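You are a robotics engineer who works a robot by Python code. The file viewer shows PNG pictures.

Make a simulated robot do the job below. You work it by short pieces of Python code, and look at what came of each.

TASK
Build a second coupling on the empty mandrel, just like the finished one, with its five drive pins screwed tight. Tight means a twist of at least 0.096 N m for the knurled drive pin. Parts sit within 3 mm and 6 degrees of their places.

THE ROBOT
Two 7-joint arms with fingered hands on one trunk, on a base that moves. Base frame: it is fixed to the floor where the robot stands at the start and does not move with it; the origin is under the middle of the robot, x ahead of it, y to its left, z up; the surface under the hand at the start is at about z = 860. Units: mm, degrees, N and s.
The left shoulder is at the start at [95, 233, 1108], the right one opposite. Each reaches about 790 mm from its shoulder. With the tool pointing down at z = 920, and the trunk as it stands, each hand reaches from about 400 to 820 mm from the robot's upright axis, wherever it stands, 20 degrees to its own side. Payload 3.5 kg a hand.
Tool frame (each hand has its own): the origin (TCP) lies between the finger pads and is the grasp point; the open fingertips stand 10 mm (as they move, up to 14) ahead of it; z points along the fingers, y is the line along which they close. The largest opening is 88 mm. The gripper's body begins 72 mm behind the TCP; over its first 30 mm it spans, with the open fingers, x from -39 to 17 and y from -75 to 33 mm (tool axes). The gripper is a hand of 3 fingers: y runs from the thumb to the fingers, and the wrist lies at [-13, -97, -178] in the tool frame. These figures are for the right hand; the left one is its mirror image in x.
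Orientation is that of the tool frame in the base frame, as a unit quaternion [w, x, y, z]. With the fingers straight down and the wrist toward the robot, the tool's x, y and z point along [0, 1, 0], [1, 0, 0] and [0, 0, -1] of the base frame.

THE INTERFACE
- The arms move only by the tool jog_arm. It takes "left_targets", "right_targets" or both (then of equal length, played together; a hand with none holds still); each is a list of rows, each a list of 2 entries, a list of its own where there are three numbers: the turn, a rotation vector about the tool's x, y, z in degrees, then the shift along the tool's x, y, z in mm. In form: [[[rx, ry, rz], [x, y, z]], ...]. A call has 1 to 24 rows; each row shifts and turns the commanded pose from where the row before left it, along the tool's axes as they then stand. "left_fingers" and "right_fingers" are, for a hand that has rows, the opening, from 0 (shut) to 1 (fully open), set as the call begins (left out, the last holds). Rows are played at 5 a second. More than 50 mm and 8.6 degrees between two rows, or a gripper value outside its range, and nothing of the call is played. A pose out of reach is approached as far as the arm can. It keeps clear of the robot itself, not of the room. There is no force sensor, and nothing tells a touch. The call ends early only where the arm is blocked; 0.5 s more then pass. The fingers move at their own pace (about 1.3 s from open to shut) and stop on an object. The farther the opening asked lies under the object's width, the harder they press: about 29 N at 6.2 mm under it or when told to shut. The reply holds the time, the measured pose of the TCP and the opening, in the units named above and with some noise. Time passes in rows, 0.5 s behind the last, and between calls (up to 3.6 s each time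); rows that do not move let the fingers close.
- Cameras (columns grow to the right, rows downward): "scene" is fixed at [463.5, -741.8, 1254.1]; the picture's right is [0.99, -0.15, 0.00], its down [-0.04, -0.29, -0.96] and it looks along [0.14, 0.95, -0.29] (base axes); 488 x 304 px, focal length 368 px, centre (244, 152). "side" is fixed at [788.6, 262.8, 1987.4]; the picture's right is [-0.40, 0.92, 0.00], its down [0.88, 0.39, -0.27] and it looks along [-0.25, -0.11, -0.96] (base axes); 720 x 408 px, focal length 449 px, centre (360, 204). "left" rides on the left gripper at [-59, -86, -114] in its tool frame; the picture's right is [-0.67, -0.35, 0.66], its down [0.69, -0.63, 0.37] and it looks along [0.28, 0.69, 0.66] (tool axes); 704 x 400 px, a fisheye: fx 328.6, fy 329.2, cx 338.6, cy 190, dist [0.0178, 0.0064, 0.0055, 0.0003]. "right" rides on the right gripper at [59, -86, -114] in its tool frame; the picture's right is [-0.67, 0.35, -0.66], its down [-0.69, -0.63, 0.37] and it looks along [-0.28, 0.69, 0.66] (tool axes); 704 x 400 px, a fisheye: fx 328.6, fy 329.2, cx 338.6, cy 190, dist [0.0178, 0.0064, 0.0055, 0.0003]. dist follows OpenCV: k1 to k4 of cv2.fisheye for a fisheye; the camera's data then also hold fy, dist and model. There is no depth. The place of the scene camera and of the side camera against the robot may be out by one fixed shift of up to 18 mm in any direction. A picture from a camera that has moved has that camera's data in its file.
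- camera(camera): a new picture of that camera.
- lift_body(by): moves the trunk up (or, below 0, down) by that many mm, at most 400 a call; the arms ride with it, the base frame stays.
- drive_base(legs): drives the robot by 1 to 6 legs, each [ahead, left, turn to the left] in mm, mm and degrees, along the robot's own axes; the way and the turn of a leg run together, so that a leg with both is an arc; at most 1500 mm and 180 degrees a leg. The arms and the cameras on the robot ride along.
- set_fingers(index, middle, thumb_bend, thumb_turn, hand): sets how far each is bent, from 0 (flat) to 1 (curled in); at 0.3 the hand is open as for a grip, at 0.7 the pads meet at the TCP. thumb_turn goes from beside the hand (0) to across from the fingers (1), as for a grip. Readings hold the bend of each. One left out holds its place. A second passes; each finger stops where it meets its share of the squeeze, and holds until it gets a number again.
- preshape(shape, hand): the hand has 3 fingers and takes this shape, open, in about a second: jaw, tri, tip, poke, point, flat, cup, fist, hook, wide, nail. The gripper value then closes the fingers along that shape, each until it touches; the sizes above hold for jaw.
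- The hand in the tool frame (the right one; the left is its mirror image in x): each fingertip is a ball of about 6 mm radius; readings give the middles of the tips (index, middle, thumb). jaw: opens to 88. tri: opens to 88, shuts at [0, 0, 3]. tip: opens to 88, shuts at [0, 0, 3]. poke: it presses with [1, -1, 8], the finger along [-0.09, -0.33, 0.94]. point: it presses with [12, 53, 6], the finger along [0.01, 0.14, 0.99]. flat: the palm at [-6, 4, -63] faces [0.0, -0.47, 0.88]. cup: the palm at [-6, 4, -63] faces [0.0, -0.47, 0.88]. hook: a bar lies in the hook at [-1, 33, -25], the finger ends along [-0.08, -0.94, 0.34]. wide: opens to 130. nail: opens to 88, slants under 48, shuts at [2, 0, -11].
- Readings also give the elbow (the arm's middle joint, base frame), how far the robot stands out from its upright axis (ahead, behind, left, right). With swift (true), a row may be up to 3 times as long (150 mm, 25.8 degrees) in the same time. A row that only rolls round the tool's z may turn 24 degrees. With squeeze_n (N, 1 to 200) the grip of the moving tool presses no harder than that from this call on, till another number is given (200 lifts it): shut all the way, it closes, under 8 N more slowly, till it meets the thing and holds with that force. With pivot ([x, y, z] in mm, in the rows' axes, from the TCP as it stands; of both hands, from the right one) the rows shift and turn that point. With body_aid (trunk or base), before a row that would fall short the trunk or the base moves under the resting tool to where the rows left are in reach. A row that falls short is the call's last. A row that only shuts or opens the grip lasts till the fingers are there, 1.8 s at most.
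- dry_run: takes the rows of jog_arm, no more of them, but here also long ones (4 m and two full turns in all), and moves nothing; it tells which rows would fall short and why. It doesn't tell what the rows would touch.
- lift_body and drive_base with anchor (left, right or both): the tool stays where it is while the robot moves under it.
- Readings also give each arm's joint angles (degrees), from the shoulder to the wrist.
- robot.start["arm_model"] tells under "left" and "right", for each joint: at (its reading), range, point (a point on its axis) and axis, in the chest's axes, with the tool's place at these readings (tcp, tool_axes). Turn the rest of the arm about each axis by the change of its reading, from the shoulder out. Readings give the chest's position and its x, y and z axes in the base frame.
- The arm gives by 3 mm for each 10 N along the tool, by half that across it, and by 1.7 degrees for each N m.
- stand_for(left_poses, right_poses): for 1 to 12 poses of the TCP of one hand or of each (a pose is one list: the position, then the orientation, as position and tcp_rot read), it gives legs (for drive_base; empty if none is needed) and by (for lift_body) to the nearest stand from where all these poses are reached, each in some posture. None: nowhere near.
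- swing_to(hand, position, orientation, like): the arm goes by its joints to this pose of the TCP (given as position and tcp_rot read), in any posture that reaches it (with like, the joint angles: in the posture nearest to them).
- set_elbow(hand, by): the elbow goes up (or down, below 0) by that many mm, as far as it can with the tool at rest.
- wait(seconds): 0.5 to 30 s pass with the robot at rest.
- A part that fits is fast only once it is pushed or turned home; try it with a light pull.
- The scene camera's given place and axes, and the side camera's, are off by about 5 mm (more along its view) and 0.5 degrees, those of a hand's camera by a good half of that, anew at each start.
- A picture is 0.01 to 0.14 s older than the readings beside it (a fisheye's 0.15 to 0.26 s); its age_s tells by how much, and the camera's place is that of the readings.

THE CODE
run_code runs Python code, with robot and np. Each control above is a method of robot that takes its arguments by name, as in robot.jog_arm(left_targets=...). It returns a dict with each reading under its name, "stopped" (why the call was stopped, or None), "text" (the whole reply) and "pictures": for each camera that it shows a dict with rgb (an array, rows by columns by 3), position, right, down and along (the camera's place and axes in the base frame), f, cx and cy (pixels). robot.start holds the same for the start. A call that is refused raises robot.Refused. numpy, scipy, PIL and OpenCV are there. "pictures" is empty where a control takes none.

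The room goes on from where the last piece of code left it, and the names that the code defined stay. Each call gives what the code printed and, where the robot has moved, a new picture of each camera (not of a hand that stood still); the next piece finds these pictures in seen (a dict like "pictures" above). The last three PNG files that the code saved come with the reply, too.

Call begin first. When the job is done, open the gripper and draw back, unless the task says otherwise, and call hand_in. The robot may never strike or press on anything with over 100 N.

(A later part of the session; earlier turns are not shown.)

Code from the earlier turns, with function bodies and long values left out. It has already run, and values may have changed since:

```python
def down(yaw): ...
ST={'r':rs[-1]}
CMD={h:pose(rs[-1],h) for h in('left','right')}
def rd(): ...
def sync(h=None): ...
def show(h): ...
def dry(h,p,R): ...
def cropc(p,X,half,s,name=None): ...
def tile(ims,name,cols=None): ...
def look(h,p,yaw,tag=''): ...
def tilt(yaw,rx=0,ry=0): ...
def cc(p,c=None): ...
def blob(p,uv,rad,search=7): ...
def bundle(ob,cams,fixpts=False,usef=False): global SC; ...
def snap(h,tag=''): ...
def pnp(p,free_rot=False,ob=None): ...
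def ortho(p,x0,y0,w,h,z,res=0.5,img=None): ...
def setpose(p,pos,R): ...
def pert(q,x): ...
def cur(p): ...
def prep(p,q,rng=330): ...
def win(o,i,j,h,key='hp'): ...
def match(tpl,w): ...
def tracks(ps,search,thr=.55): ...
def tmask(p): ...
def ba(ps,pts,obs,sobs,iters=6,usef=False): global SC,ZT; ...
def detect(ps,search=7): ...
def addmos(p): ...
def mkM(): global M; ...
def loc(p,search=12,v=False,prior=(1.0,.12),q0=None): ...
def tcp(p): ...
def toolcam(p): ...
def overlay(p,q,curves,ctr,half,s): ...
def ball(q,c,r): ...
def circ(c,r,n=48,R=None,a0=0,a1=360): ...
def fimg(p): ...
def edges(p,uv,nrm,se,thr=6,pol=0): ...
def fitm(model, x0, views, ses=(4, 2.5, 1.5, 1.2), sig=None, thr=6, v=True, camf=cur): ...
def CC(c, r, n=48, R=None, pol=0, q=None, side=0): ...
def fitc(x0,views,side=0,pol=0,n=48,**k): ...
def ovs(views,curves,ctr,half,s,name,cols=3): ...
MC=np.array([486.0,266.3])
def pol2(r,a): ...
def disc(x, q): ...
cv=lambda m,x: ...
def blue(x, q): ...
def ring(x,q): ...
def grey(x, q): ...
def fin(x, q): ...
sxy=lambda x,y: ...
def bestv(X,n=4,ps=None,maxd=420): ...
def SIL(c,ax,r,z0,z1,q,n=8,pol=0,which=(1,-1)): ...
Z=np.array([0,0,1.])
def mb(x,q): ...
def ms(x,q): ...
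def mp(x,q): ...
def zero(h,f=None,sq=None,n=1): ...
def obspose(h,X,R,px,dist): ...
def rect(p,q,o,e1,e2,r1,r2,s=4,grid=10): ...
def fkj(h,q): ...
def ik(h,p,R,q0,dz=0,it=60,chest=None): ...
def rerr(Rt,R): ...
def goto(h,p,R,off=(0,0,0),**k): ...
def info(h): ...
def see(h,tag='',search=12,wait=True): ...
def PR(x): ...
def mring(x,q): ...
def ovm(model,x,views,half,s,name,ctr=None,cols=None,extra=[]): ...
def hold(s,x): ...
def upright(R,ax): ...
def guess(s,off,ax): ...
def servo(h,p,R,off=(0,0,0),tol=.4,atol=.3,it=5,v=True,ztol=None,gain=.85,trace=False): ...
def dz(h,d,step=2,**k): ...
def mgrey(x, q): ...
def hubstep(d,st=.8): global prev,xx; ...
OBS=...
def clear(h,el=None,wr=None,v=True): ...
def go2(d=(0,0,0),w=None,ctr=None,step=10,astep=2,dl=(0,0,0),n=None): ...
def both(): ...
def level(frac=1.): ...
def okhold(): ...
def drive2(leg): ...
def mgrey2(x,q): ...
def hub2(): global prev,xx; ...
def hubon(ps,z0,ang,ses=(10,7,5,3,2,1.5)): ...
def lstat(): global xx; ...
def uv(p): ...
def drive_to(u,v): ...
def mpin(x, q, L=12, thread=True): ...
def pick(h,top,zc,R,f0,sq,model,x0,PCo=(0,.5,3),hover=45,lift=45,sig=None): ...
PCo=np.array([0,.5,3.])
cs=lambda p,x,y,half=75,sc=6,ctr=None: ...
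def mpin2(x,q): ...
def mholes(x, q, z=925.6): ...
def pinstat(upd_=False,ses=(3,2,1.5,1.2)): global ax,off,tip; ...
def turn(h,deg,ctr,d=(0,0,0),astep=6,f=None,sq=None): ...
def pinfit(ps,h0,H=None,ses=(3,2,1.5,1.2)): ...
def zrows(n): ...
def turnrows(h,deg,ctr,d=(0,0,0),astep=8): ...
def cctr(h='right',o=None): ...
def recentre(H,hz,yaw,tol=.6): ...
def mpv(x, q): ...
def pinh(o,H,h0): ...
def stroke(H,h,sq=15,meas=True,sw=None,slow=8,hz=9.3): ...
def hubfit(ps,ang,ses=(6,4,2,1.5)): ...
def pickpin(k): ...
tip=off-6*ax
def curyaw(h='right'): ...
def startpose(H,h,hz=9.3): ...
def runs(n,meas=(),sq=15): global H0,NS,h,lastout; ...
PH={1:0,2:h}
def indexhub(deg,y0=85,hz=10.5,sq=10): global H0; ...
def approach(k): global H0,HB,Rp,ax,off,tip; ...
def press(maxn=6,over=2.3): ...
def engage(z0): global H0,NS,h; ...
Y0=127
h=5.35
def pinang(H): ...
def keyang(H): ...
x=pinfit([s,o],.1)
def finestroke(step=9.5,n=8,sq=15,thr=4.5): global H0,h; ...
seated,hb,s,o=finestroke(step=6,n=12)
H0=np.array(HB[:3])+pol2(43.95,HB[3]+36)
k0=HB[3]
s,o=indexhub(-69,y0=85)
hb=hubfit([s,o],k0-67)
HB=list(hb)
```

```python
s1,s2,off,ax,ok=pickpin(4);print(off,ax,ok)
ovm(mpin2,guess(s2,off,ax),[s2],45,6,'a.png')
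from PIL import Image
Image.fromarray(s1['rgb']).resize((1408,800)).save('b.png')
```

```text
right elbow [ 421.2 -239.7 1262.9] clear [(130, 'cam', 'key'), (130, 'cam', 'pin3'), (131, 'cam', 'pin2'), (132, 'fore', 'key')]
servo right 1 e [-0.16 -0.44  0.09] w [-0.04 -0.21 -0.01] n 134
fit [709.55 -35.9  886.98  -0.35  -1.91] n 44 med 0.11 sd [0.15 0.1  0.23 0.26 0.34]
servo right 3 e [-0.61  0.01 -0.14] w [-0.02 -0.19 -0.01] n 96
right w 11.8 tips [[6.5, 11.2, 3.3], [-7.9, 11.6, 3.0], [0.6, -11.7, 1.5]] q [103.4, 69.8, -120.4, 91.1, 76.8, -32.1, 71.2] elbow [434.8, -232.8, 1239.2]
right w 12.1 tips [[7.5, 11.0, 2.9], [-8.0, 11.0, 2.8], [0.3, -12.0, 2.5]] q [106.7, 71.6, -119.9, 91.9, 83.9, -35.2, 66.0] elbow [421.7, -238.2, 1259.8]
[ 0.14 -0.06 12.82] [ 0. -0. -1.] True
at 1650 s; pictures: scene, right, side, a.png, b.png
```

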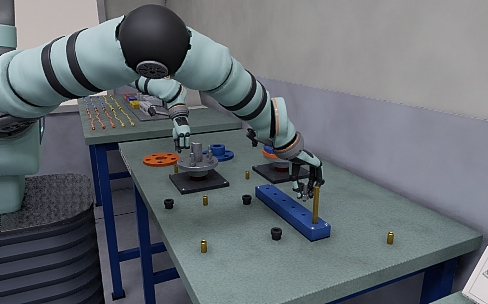

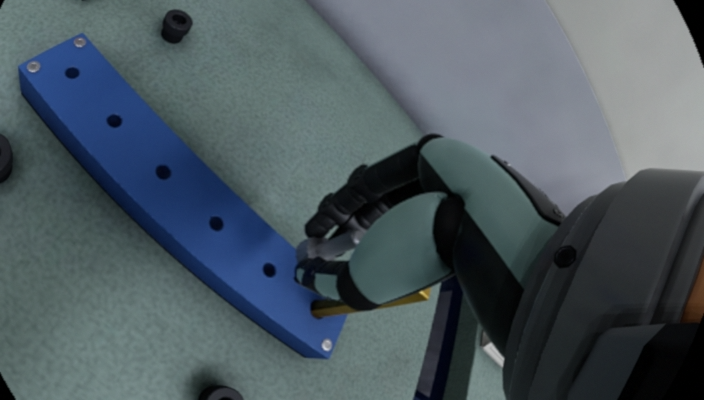

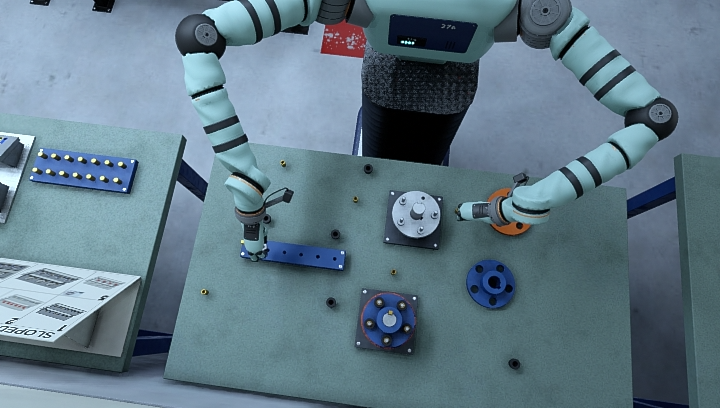

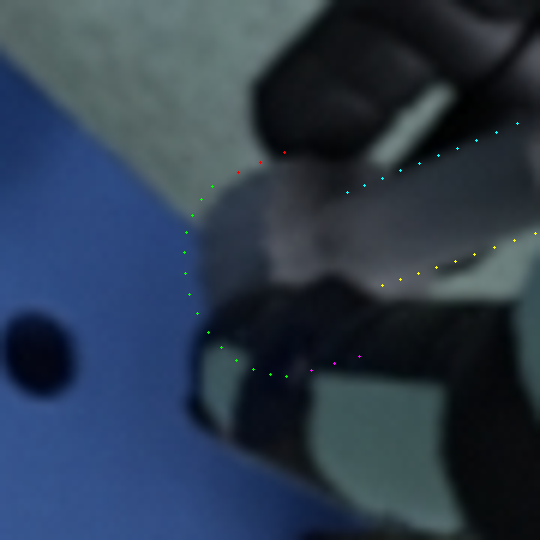

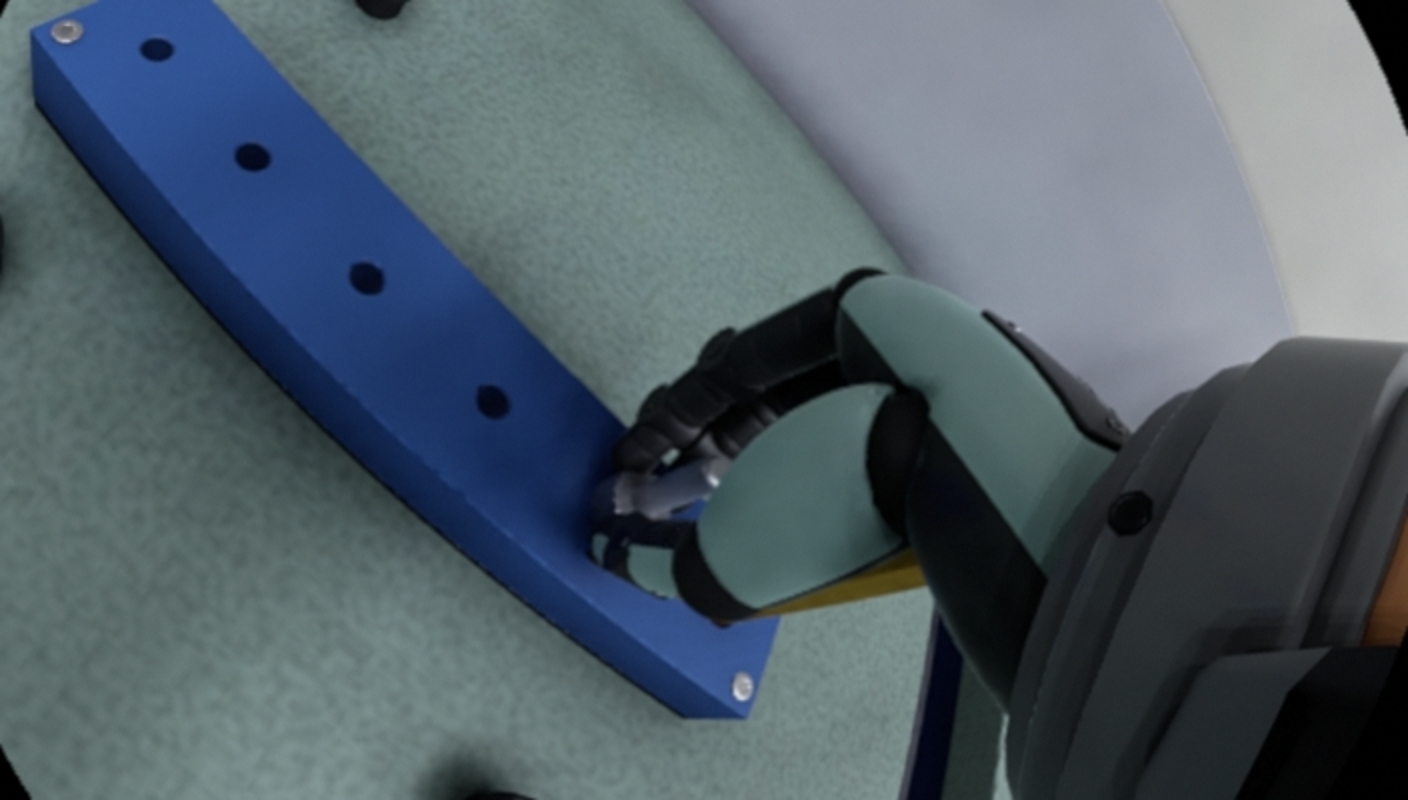

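```python
for k in range(5):OBS.pop('pin%d'%k,None)
OBS['hubpins']=(list(MC),53,962)
approach(1);info('right')
```

```text
[442.33 266.92 925.6 ]
right elbow [ 442.5  -60.5 1301.3] clear [(126, 'cam', 'hubpins'), (140, 'cam', 'mandrel'), (149, 'fore', 'hubpins'), (150, 'fore', 'mandrel')]
[486.35 266.51 925.6   71.14]
fit [445.67 266.38 954.57  -0.17  -0.93] n 73 med 0.31 sd [0.16 0.1  0.09 0.29 0.38]
[444.37 266.45 955.07   0.13  -0.37]
[442.41 267.17 925.6 ]
[-0.92  0.69 13.33] [ 0.01 -0.   -1.  ]
servo right 5 e [-0.18  0.55 -0.06] w [0.18 0.21 0.21] n 107
pin h 9.38 tip off [ 0.24 -0.95] tilt [-1.07 -0.18] | hand h 9.56 xy [ 0.16 -0.52] cmd-act [-2.13  0.81  0.49] yaw 61.8 rot err [0.24 0.75 0.3 ]
right w 11.2 tips [[6.9, 10.1, 4.2], [-7.0, 11.9, 2.8], [-0.6, -11.8, 1.8]] q [117.5, 39.9, -108.3, 116.8, 68.2, -43.3, 89.5] elbow [450.7, -64.1, 1282.2]
at 1667 s; pictures: scene, right, side, a.png, b.png
```

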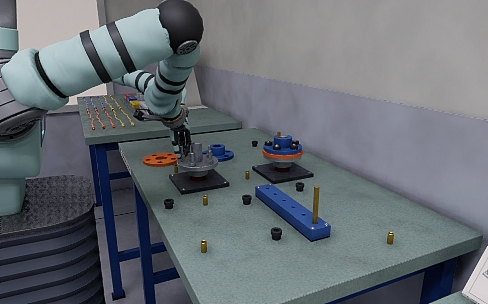

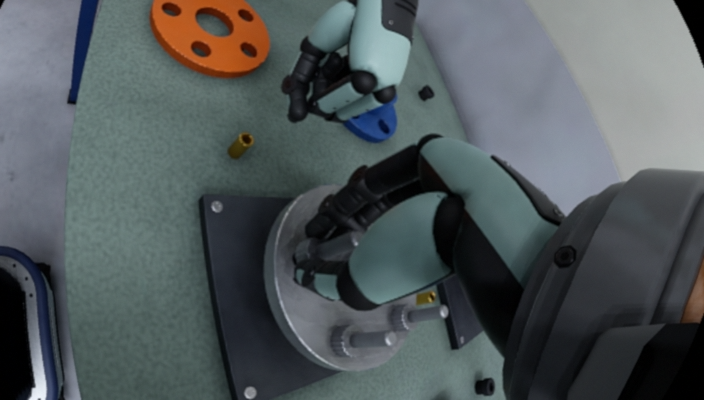

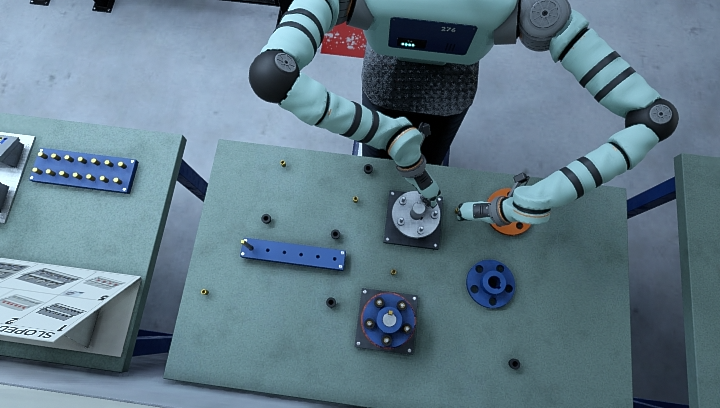

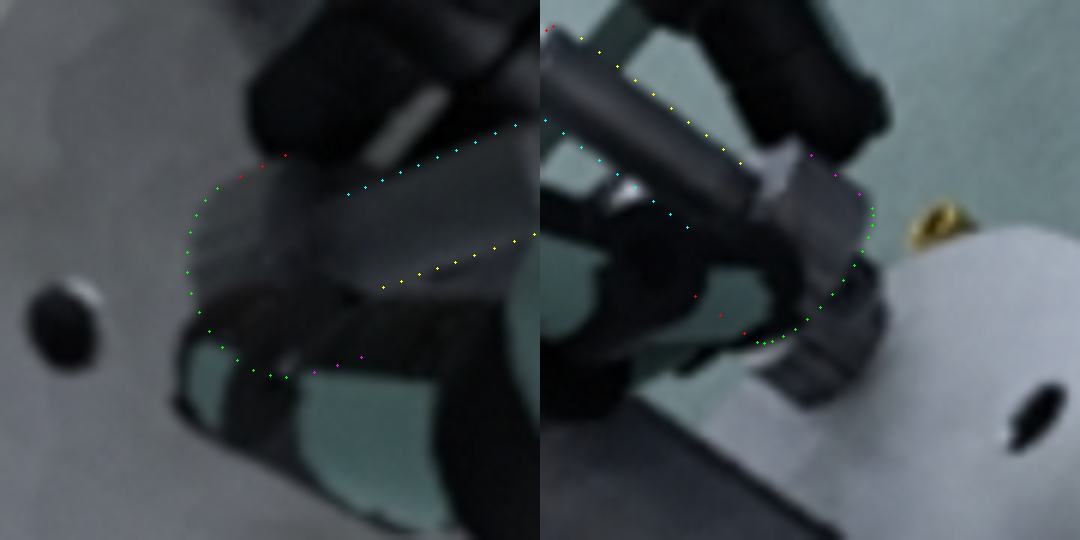

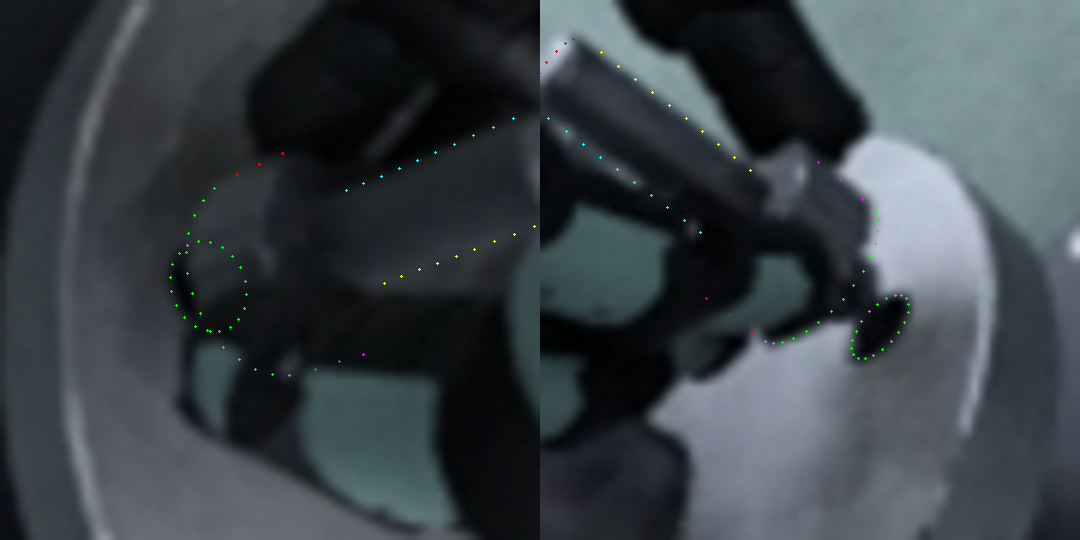

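```python
s,o,x=pinstat(True)
Rp=upright(down(62),ax);s=servo('right',H0+[0,0,3],Rp,tip,tol=.5,ztol=1,it=4)
s,o,x=pinstat()
s,o,x,z0=press(over=2.0)
if 4.2<x[2]-H0[2]<5.9 and np.hypot(x[3],x[4])<3: print(engage(z0))
else: ovm(mpin2,x,[s,o],45,6,'b.png',extra=[circ(H0,4.1,20)])
```

```text
pin h 9.45 tip off [ 0.27 -0.92] tilt [-1.04 -0.22] | hand h 9.58 xy [ 0.17 -0.52] cmd-act [-2.14  0.81  0.47] yaw 61.8 rot err [0.25 0.74 0.31]
servo right 4 e [ 0.19  0.56 -0.57] w [-0.14  0.24  0.23] n 107
pin h 10.21 tip off [-0.58 -0.42] tilt [ 0.65 -0.35] | hand h 9.49 xy [-0.25 -0.52] cmd-act [-1.54  0.81  0.13] yaw 61.8 rot err [-0.24  0.75  0.19]
neutral 0.13128895243858096
pin h 8.57 tip off [-0.58 -1.12] tilt [ 0.51 -0.86] | hand h 7.99 xy [-0.62 -1.22] cmd-act [-1.16  1.51  0.13] yaw 61.8 rot err [-0.24  0.76  0.19]
pin h 7.05 tip off [-0.17 -0.38] tilt [ 0.06 -0.35] | hand h 6.71 xy [-0.39 -0.34] cmd-act [-1.4   0.63 -0.09] yaw 61.8 rot err [-0.23  0.75  0.19]
pin h 6.66 tip off [ 0.15 -0.33] tilt [-0.15  0.55] | hand h 5.81 xy [ 0.2 -0.2] cmd-act [-1.98  0.49 -0.69] yaw 61.8 rot err [-0.24  0.77  0.18]
pin h 3.22 tip off [ 0.13 -0.15] tilt [-0.27 -0.15] | hand h 4.17 xy [0.44 0.19] cmd-act [-2.34  0.04 -0.56] yaw 61.8 rot err [0.02 0.29 0.15]
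pin h 3.31 tip off [ 0.18 -0.11] tilt [-0.22 -0.4 ] | hand h 4.06 xy [0.32 0.2 ] cmd-act [-2.22  0.02 -1.95] yaw 61.8 rot err [0.06 0.27 0.16]
at 1679 s; pictures: scene, right, side, b.png
```

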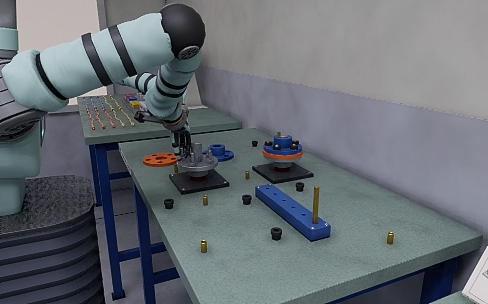

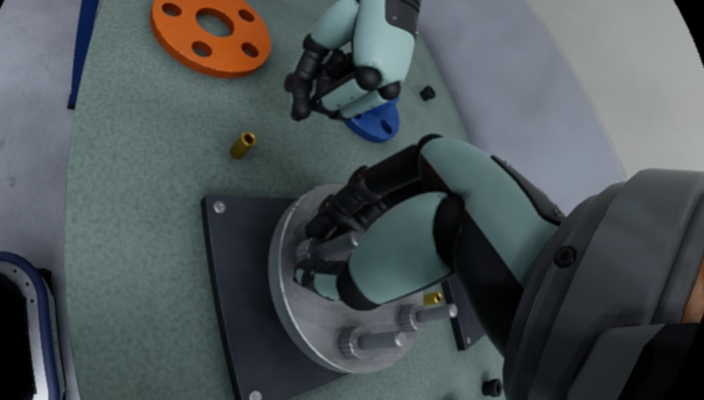

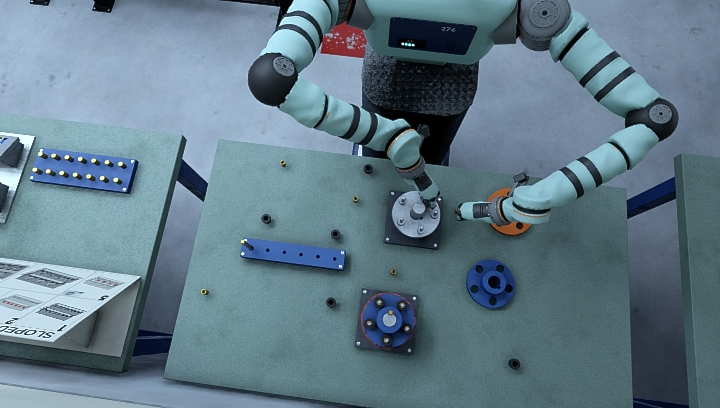

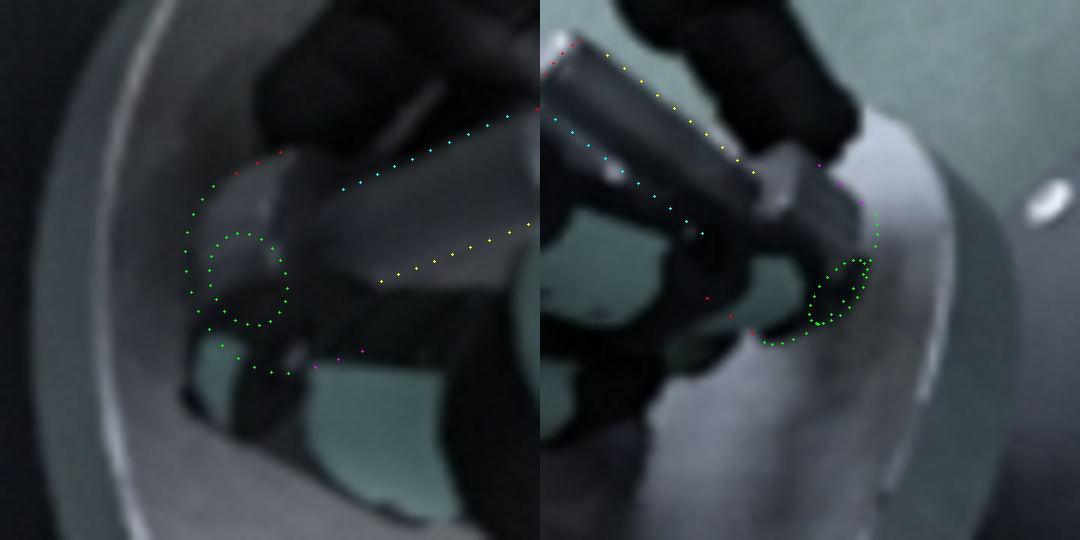

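```python
off=off-np.array([0,0,1.1]);tip=off-6*ax
s,o,x=pinstat()
dz('right',-1,.5);s,o,x=pinstat()
print(engage(z0))
```

```text
pin h 4.19 tip off [1.47 0.59] tilt [ 1.32 -3.23] | hand h 5.18 xy [0.34 0.19] cmd-act [-2.22  0.01 -1.97] yaw 61.8 rot err [0.07 0.27 0.16]
pin h 4.15 tip off [1.19 0.54] tilt [ 1.11 -2.21] | hand h 4.91 xy [0.37 0.14] cmd-act [-2.25  0.08 -2.7 ] yaw 61.9 rot err [0.01 0.26 0.11]
pin h 5.25 tip off [ 0.11 -0.55] tilt [-0.52 -0.3 ] | hand h 5.29 xy [-0.01 -0.23] cmd-act [-1.92  0.33 -2.07] yaw 50.1 rot err [-0.11  0.51 -0.12]
pin h 6.20 tip off [0.84 0.18] tilt [ 1.23 -0.87] | hand h 7.32 xy [ 0.45 -0.12] cmd-act [-2.4  0.2  1.3] yaw 50.1 rot err [-0.04  0.44 -0.13]
held True
[-0.23 -0.11  5.32] [-0.16 -0.63]
True
at 1689 s; pictures: scene, right, side, a.png
```

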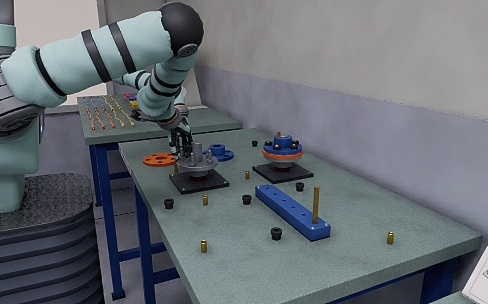

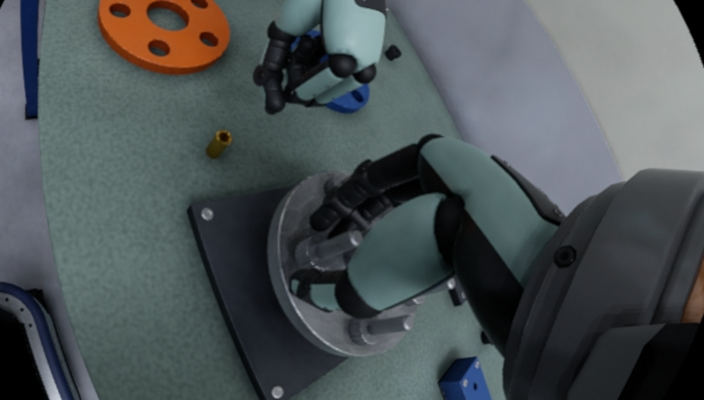

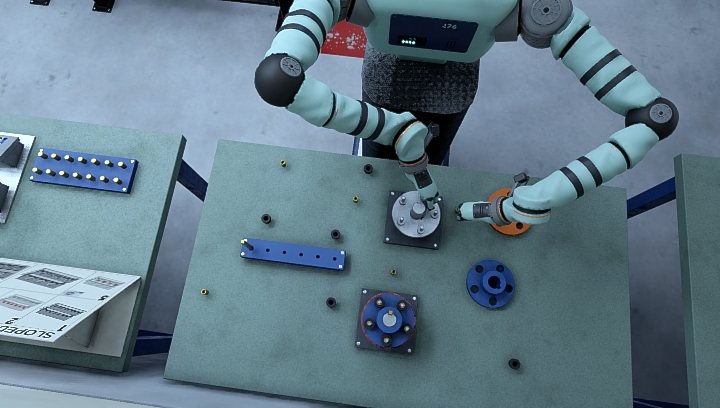

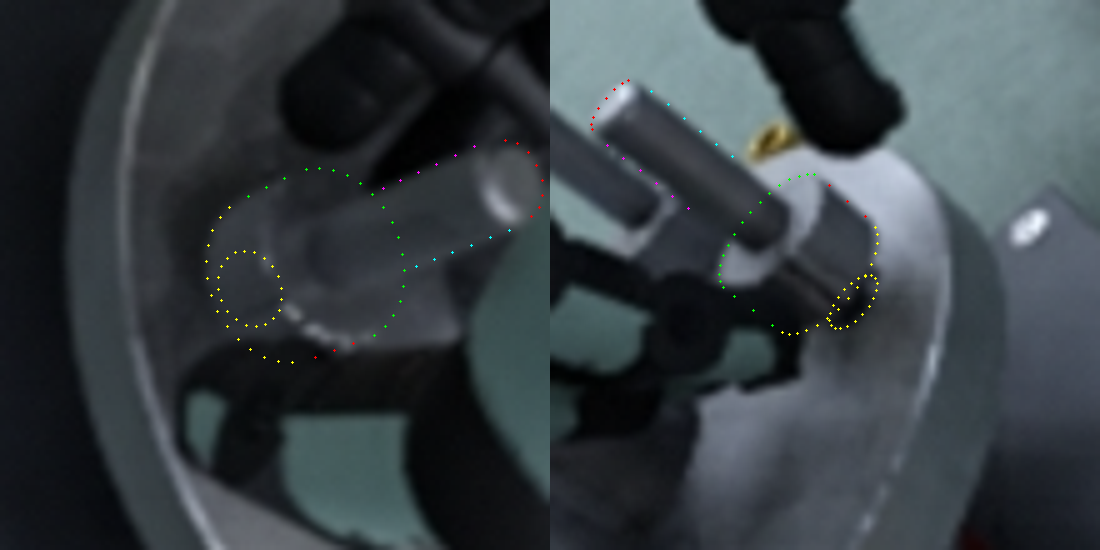

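```python
Y0=127;h=5.35
zero('right',.33,15,n=2);startpose(H0,h)
runs(3,(0,2));info('right')
xx,s,o,s2=lastout;x=pinfit([s2,o],h);print(np.array(x[:3])-H0,x[3:]);ovm(mpin,x,[s2,o],55,5,'a.png')
```

```text
servo right 2 e [-0.33  0.14  0.09] w [-0.16  0.02  0.2 ] n 80
e [-0.34  0.2   0.23] pin [ 0.17 -0.41  4.76] hand [ 0.47  0.24 11.67] twist 0.20 rel [-0.05  0.    0.07] w 9.3 [[6.9, 10.2, 3.3], [-7.8, 11.1, 2.8], [0.0, -12.1, 1.7]]
1 5.09
e [-0.69  0.77 -0.43] pin [-0.09  0.02  4.27] hand [ 1.84  0.61 10.91] twist -0.05 rel [ 0.01 -0.   -0.01] w 8.4 [[8.0, 9.5, 3.5], [-6.2, 9.3, 2.1], [1.5, -12.3, 2.4]]
3 4.56
right w 29.0 tips [[8.1, 20.8, 2.6], [-7.3, 21.5, 3.3], [-0.3, -21.8, 3.2]] q [94.8, 38.0, -88.6, 91.3, 139.2, -56.3, -39.5] elbow [471.2, -78.8, 1192.2]
[0.1  0.24 4.6 ] [ 0.17 -1.18]
at 1726 s; pictures: scene, right, side, a.png
```

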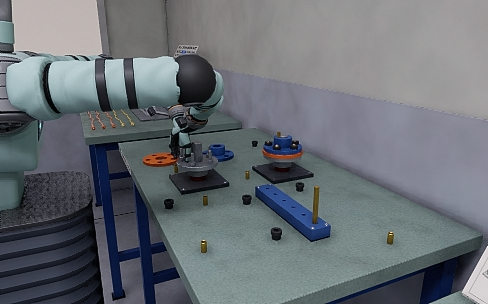

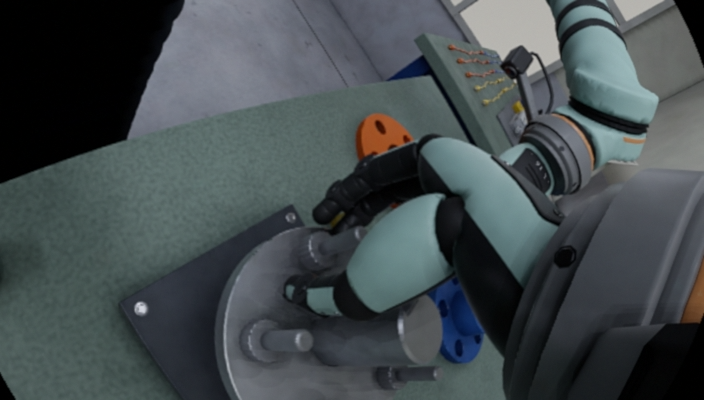

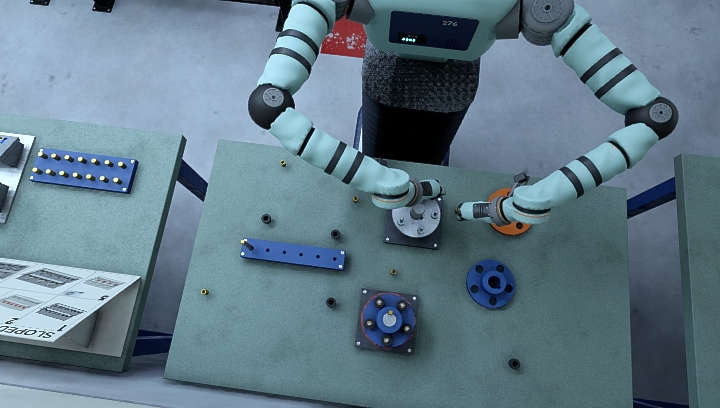

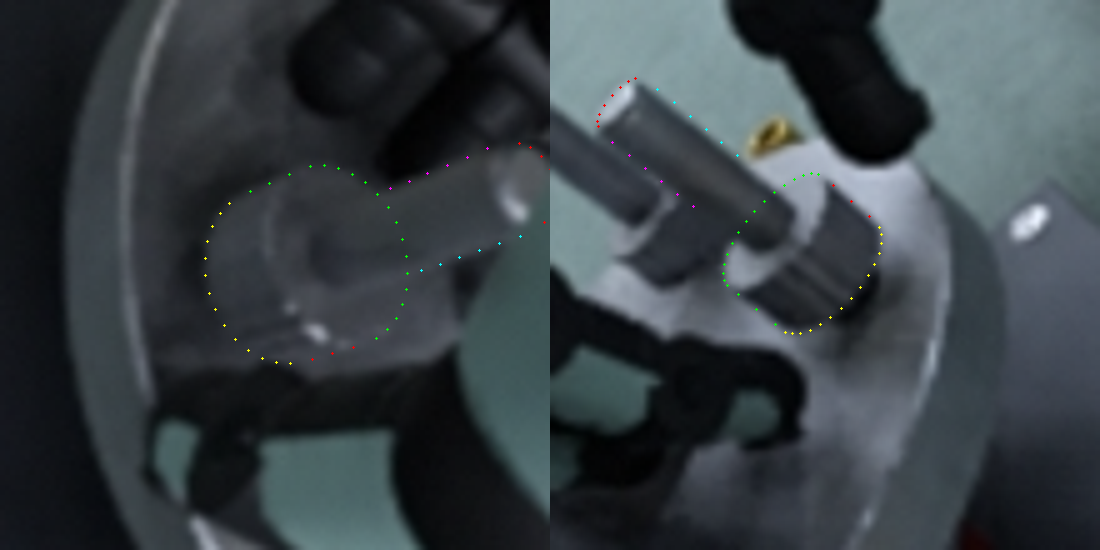

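```python
runs(8,(3,7));info('right');clear('right')
```

```text
e [ 1.16 -0.97 -0.62] pin [-1.16 -0.52  3.27] hand [-0.57  1.6   9.79] twist -0.01 rel [-0.25 -0.03  0.04] w 8.1 [[8.0, 8.5, 4.0], [-8.5, 11.9, 3.0], [0.2, -10.9, 1.4]]
7 3.5
e [-0.34  0.92 -0.56] pin [-0.13 -0.25  2.18] hand [ 0.03 -0.61  8.95] twist 0.26 rel [-0.05 -0.    0.13] w 10.4 [[6.9, 12.5, 3.0], [-8.5, 10.3, 3.6], [0.9, -10.9, 2.5]]
11 2.45
right w 29.3 tips [[7.4, 20.0, 3.2], [-6.6, 20.2, 2.9], [0.9, -22.4, 1.7]] q [81.3, 35.4, -70.8, 91.0, 126.9, -70.7, -27.8] elbow [464.4, -92.4, 1133.8]
right elbow [ 464.4  -92.4 1133.8] clear [(82, 'cam', 'hubpins'), (95, 'cam', 'mandrel'), (100, 'fore', 'mandrel'), (107, 'fore', 'hubpins')]
at 1804 s; pictures: scene, side
```

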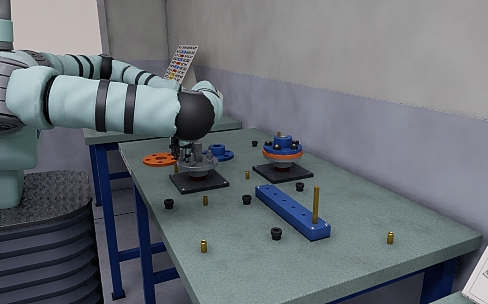

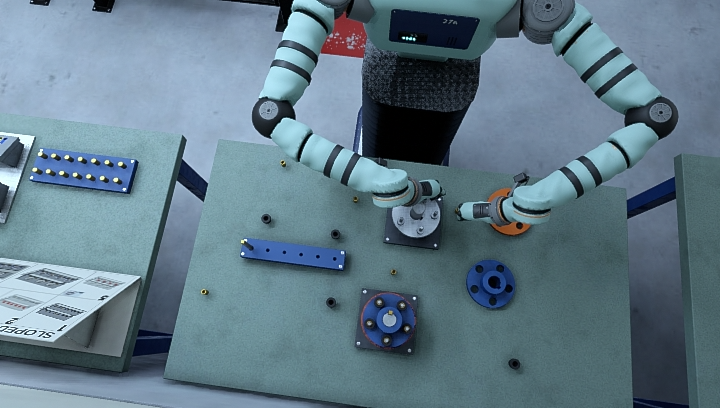

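```python
if lastout[0][2]<3.2 and abs(lastout[0][0])<3:
    runs(8,(3,6,7));info('right');clear('right')
xx,s,o,s2=lastout;x=pinfit([s2,o],h);print(np.array(x[:3])-H0,x[3:]);ovm(mpin,x,[s2,o],55,5,'a.png')
```

```text
e [0.58 0.59 0.13] pin [-0.42 -0.04  0.95] hand [ 0.95 -0.48  8.84] twist -0.09 rel [ 0.03 -0.03 -0.02] w 10.4 [[7.6, 15.2, 2.8], [-7.9, 10.5, 2.1], [-0.7, -9.0, 2.2]]
15 1.39
e [0.02 0.53 0.17] pin [-1.17 -0.46  0.55] hand [-2.97  1.32  9.13] twist -0.07 rel [-0.23 -0.3  -0.1 ] w 9.8 [[7.5, 8.6, 3.5], [-7.7, 14.9, 3.1], [1.3, -7.2, 1.3]]
18 0.6
e [0.53 1.43 0.64] pin [ 0.39 -0.33  0.24] hand [ 0.02 -0.22  9.02] twist 0.01 rel [-0.02 -0.01  0.12] w 9.2 [[6.5, 11.0, 3.3], [-7.9, 11.7, 2.7], [-1.2, -11.2, 2.3]]
19 0.33
right w 28.5 tips [[7.3, 21.1, 2.5], [-7.8, 19.9, 3.8], [-0.3, -21.6, 2.9]] q [92.5, 36.1, -89.2, 88.9, 138.3, -55.8, -41.4] elbow [462.0, -77.5, 1199.5]
right elbow [ 462.   -77.5 1199.5] clear [(81, 'cam', 'hubpins'), (93, 'cam', 'mandrel'), (99, 'fore', 'mandrel'), (107, 'fore', 'hubpins')]
[ 0.41 -0.56  0.48] [-0.86 -0.22]
at 1880 s; pictures: scene, side, a.png
```

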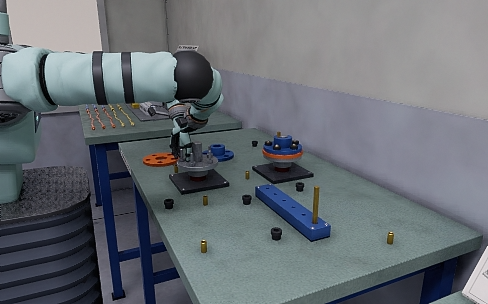

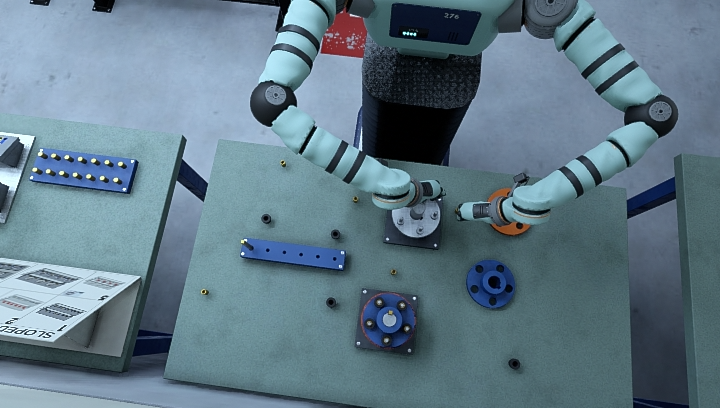

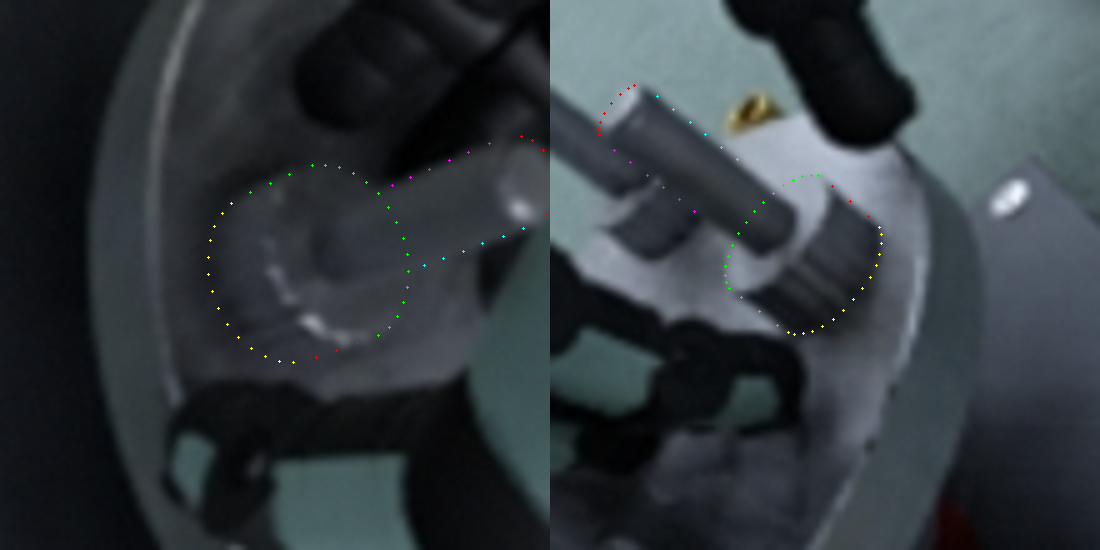

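```python
PH[5]=h
PK={4:0,5:1,1:2,2:3,3:4}   # pin -> hole index (keyway+36+72k)
def mhp(x,q):
    c=np.array(x[:3]);m=[CC(c-[0,0,.3],58.8,40,q=q,side=-1),CC(c-[0,0,11.4],58.8,40,q=q,side=1)]
    for n,k in PK.items():
        b=c+pol2(43.95,x[3]+36+72*k)+[0,0,max(PH[n]-.1,0)]
        m+=[CC(b+35.8*Z,3.55,12,q=q,side=-1),CC(b+.2*Z,8.9,20,q=q,side=1)]+SIL(b,Z,4,14,33,q,6)
    return m
def hubfit2(ps,ang,ses=(6,4,2,1.5)):
    return fitm(mhp,[486.2,266.4,925.6,ang],ps,ses=ses,sig=[.3,.3,.2,6],thr=4,v=False)
def pinpos(n,hb=None):
    hb=HB if hb is None else hb
    return np.array([hb[0],hb[1],925.6])+pol2(43.95,hb[3]+36+72*PK[n])
def hubctr():
    s=see('right');return np.array([HB[0],HB[1],0])+(CMD['right'][0]-tcp(s)[0])*[1,1,0]
def nextpin(n,deg):
    global H0,HB
    dz('right',36,6)
    ang=pinang(pinpos(n));turn('right',ang-90-curyaw(),hubctr(),astep=6)
    s=see('right');o=see('left',wait=False);hb=hubfit2([s,o],HB[3]);print('hub',hb);HB=list(hb);H0=pinpos(n)
    ovm(mhp,hb,[s,o],110,3,'b.png')
    y=pinang(H0)-90
    servo('right',H0+[0,0,45],down(y),PCo,tol=1,ztol=2,it=2);dz('right',-33,5)
    return y
HB[3]=keyang(H0);k0=HB[3];print(k0)
s,o=indexhub(-73,y0=88);HB[3]=k0-71
y=nextpin(1,72);print(y)
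```

```text
69.0948432212437
servo right 3 e [ 0.6  -0.09  0.61] w [ 0.1  -0.12  0.17] n 87
right w 11.7 tips [[7.4, 10.0, 4.3], [-7.2, 12.4, 2.6], [1.2, -13.1, 1.7]] q [127.0, 26.9, -133.2, 105.7, 103.0, 3.9, 18.3] elbow [411.3, -3.7, 1345.4]
right w 12.2 tips [[6.9, 9.0, 3.0], [-7.8, 9.6, 3.0], [1.6, -14.0, 2.5]] q [138.2, 11.6, -142.9, 107.2, 156.6, 17.1, -6.3] elbow [353.4, 74.4, 1373.0]
hub [486.13 268.52 926.5   -1.71]
servo: large error [-45.82   6.41  -3.07]
servo right 0 e [-45.82   6.41  -3.07] w [  0.28  -0.1  -50.09] n 113
88.2851619290146
at 1903 s; pictures: scene, right, side, b.png
```

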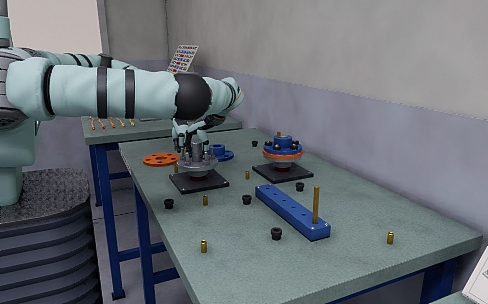

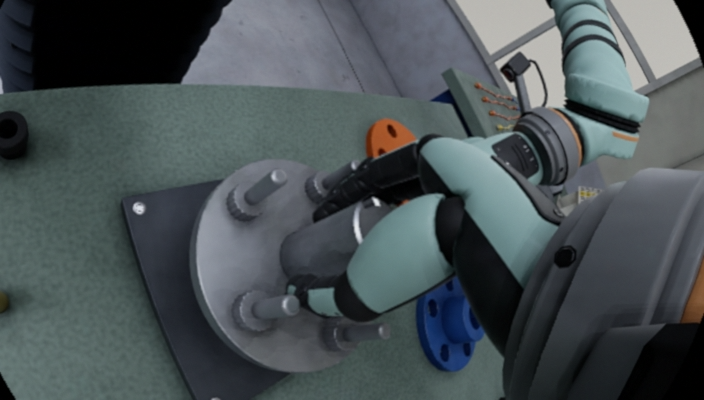

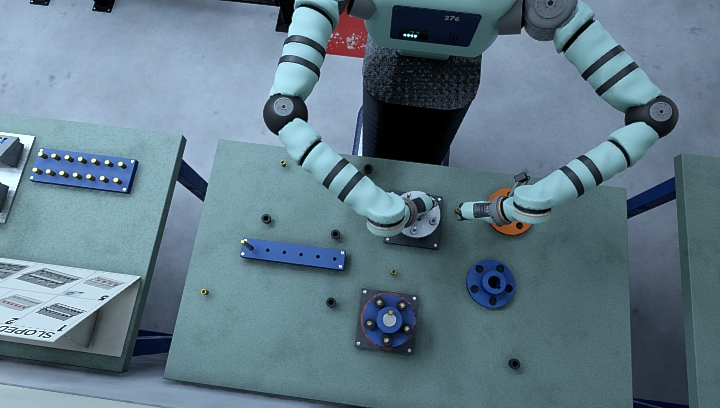

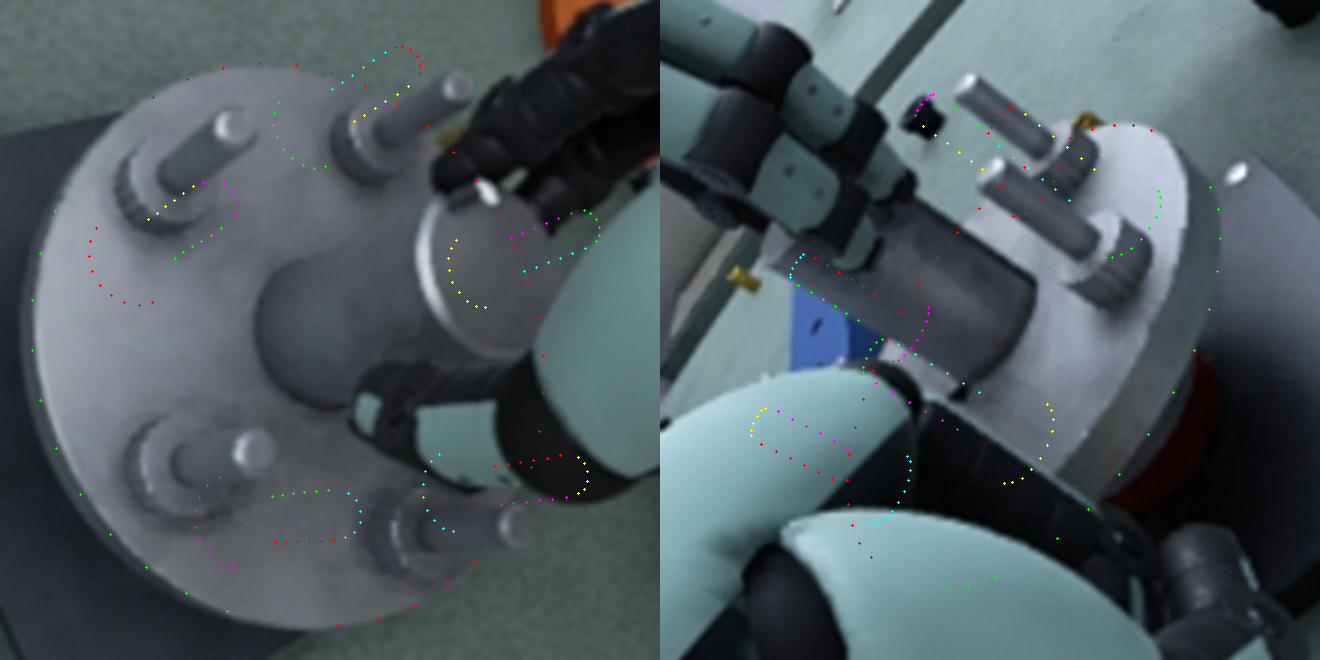

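```python
print(ST['r']['text']);print(CMD['right'][0],curyaw())
s=see('right',search=25);a,Ra=tcp(s);print(s['n'],a,a+Ra@PCo-np.array([*MC,925.6]),np.degrees(np.arctan2(Ra[1,1],Ra[0,1])),Ra[:,2])
o=see('left',wait=False)
tile([Image.fromarray(s['rgb']).resize((1408,800)),Image.fromarray(o['rgb']).resize((1408,800))],'a.png',1)
```

```text
clock: 1902.6
left_position: [442.2, 382.2, 914.5]
left_tcp_rot: [-0.001, 0.983, 0.181, 0.002]
left_gripper_width: 0.0
left_shape: fist
left_bend: [1.0, 1.0, 0.86, 0.85]
left_fingertips: [[-4.1, -4.2, -48.8], [8.3, -6.2, -48.0], [-15.8, 14.7, -16.5]]
left_joint angles: [74.8, 65.6, -78.2, 102.6, 125.6, -53.0, -31.5]
left_elbow: [180.3, 618.1, 1172.4]
right_position: [487.9, 262.3, 944.8]
right_tcp_rot: [-0.001, -0.411, 0.912, -0.001]
right_gripper_width: 28.7
right_shape: tri
right_bend: [0.58, 0.56, 0.57, 1.0]
right_fingertips: [[7.4, 20.0, 1.9], [-6.7, 21.2, 3.8], [0.7, -20.8, 2.5]]
right_joint angles: [87.0, 31.4, -76.9, 72.6, 145.9, -81.4, -49.4]
right_elbow: [463.5, -61.6, 1158.6]
right joints allow a turn about the tool's z of: [50.0, -60.0]
trunk travel left (down, up): [-251.0, 203.0]
robot x, y, heading: [37.0, 107.9, 16.2]
stands out: [596.0, 248.0, 523.0, 346.0]
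chest position: [42.6, 113.4, 1175.0]
chest axes: [[0.9546, 0.2763, -0.1115], [-0.2783, 0.9605, -0.0026], [0.1064, 0.0335, 0.9938]]
[483.88 262.24 939.21] 88.09484322124369
102 [486.91 263.63 944.57] [ 0.53 -2.35 15.97] 138.39735872756526 [-0. -0. -1.]
at 1903 s; pictures: scene, side, a.png
```

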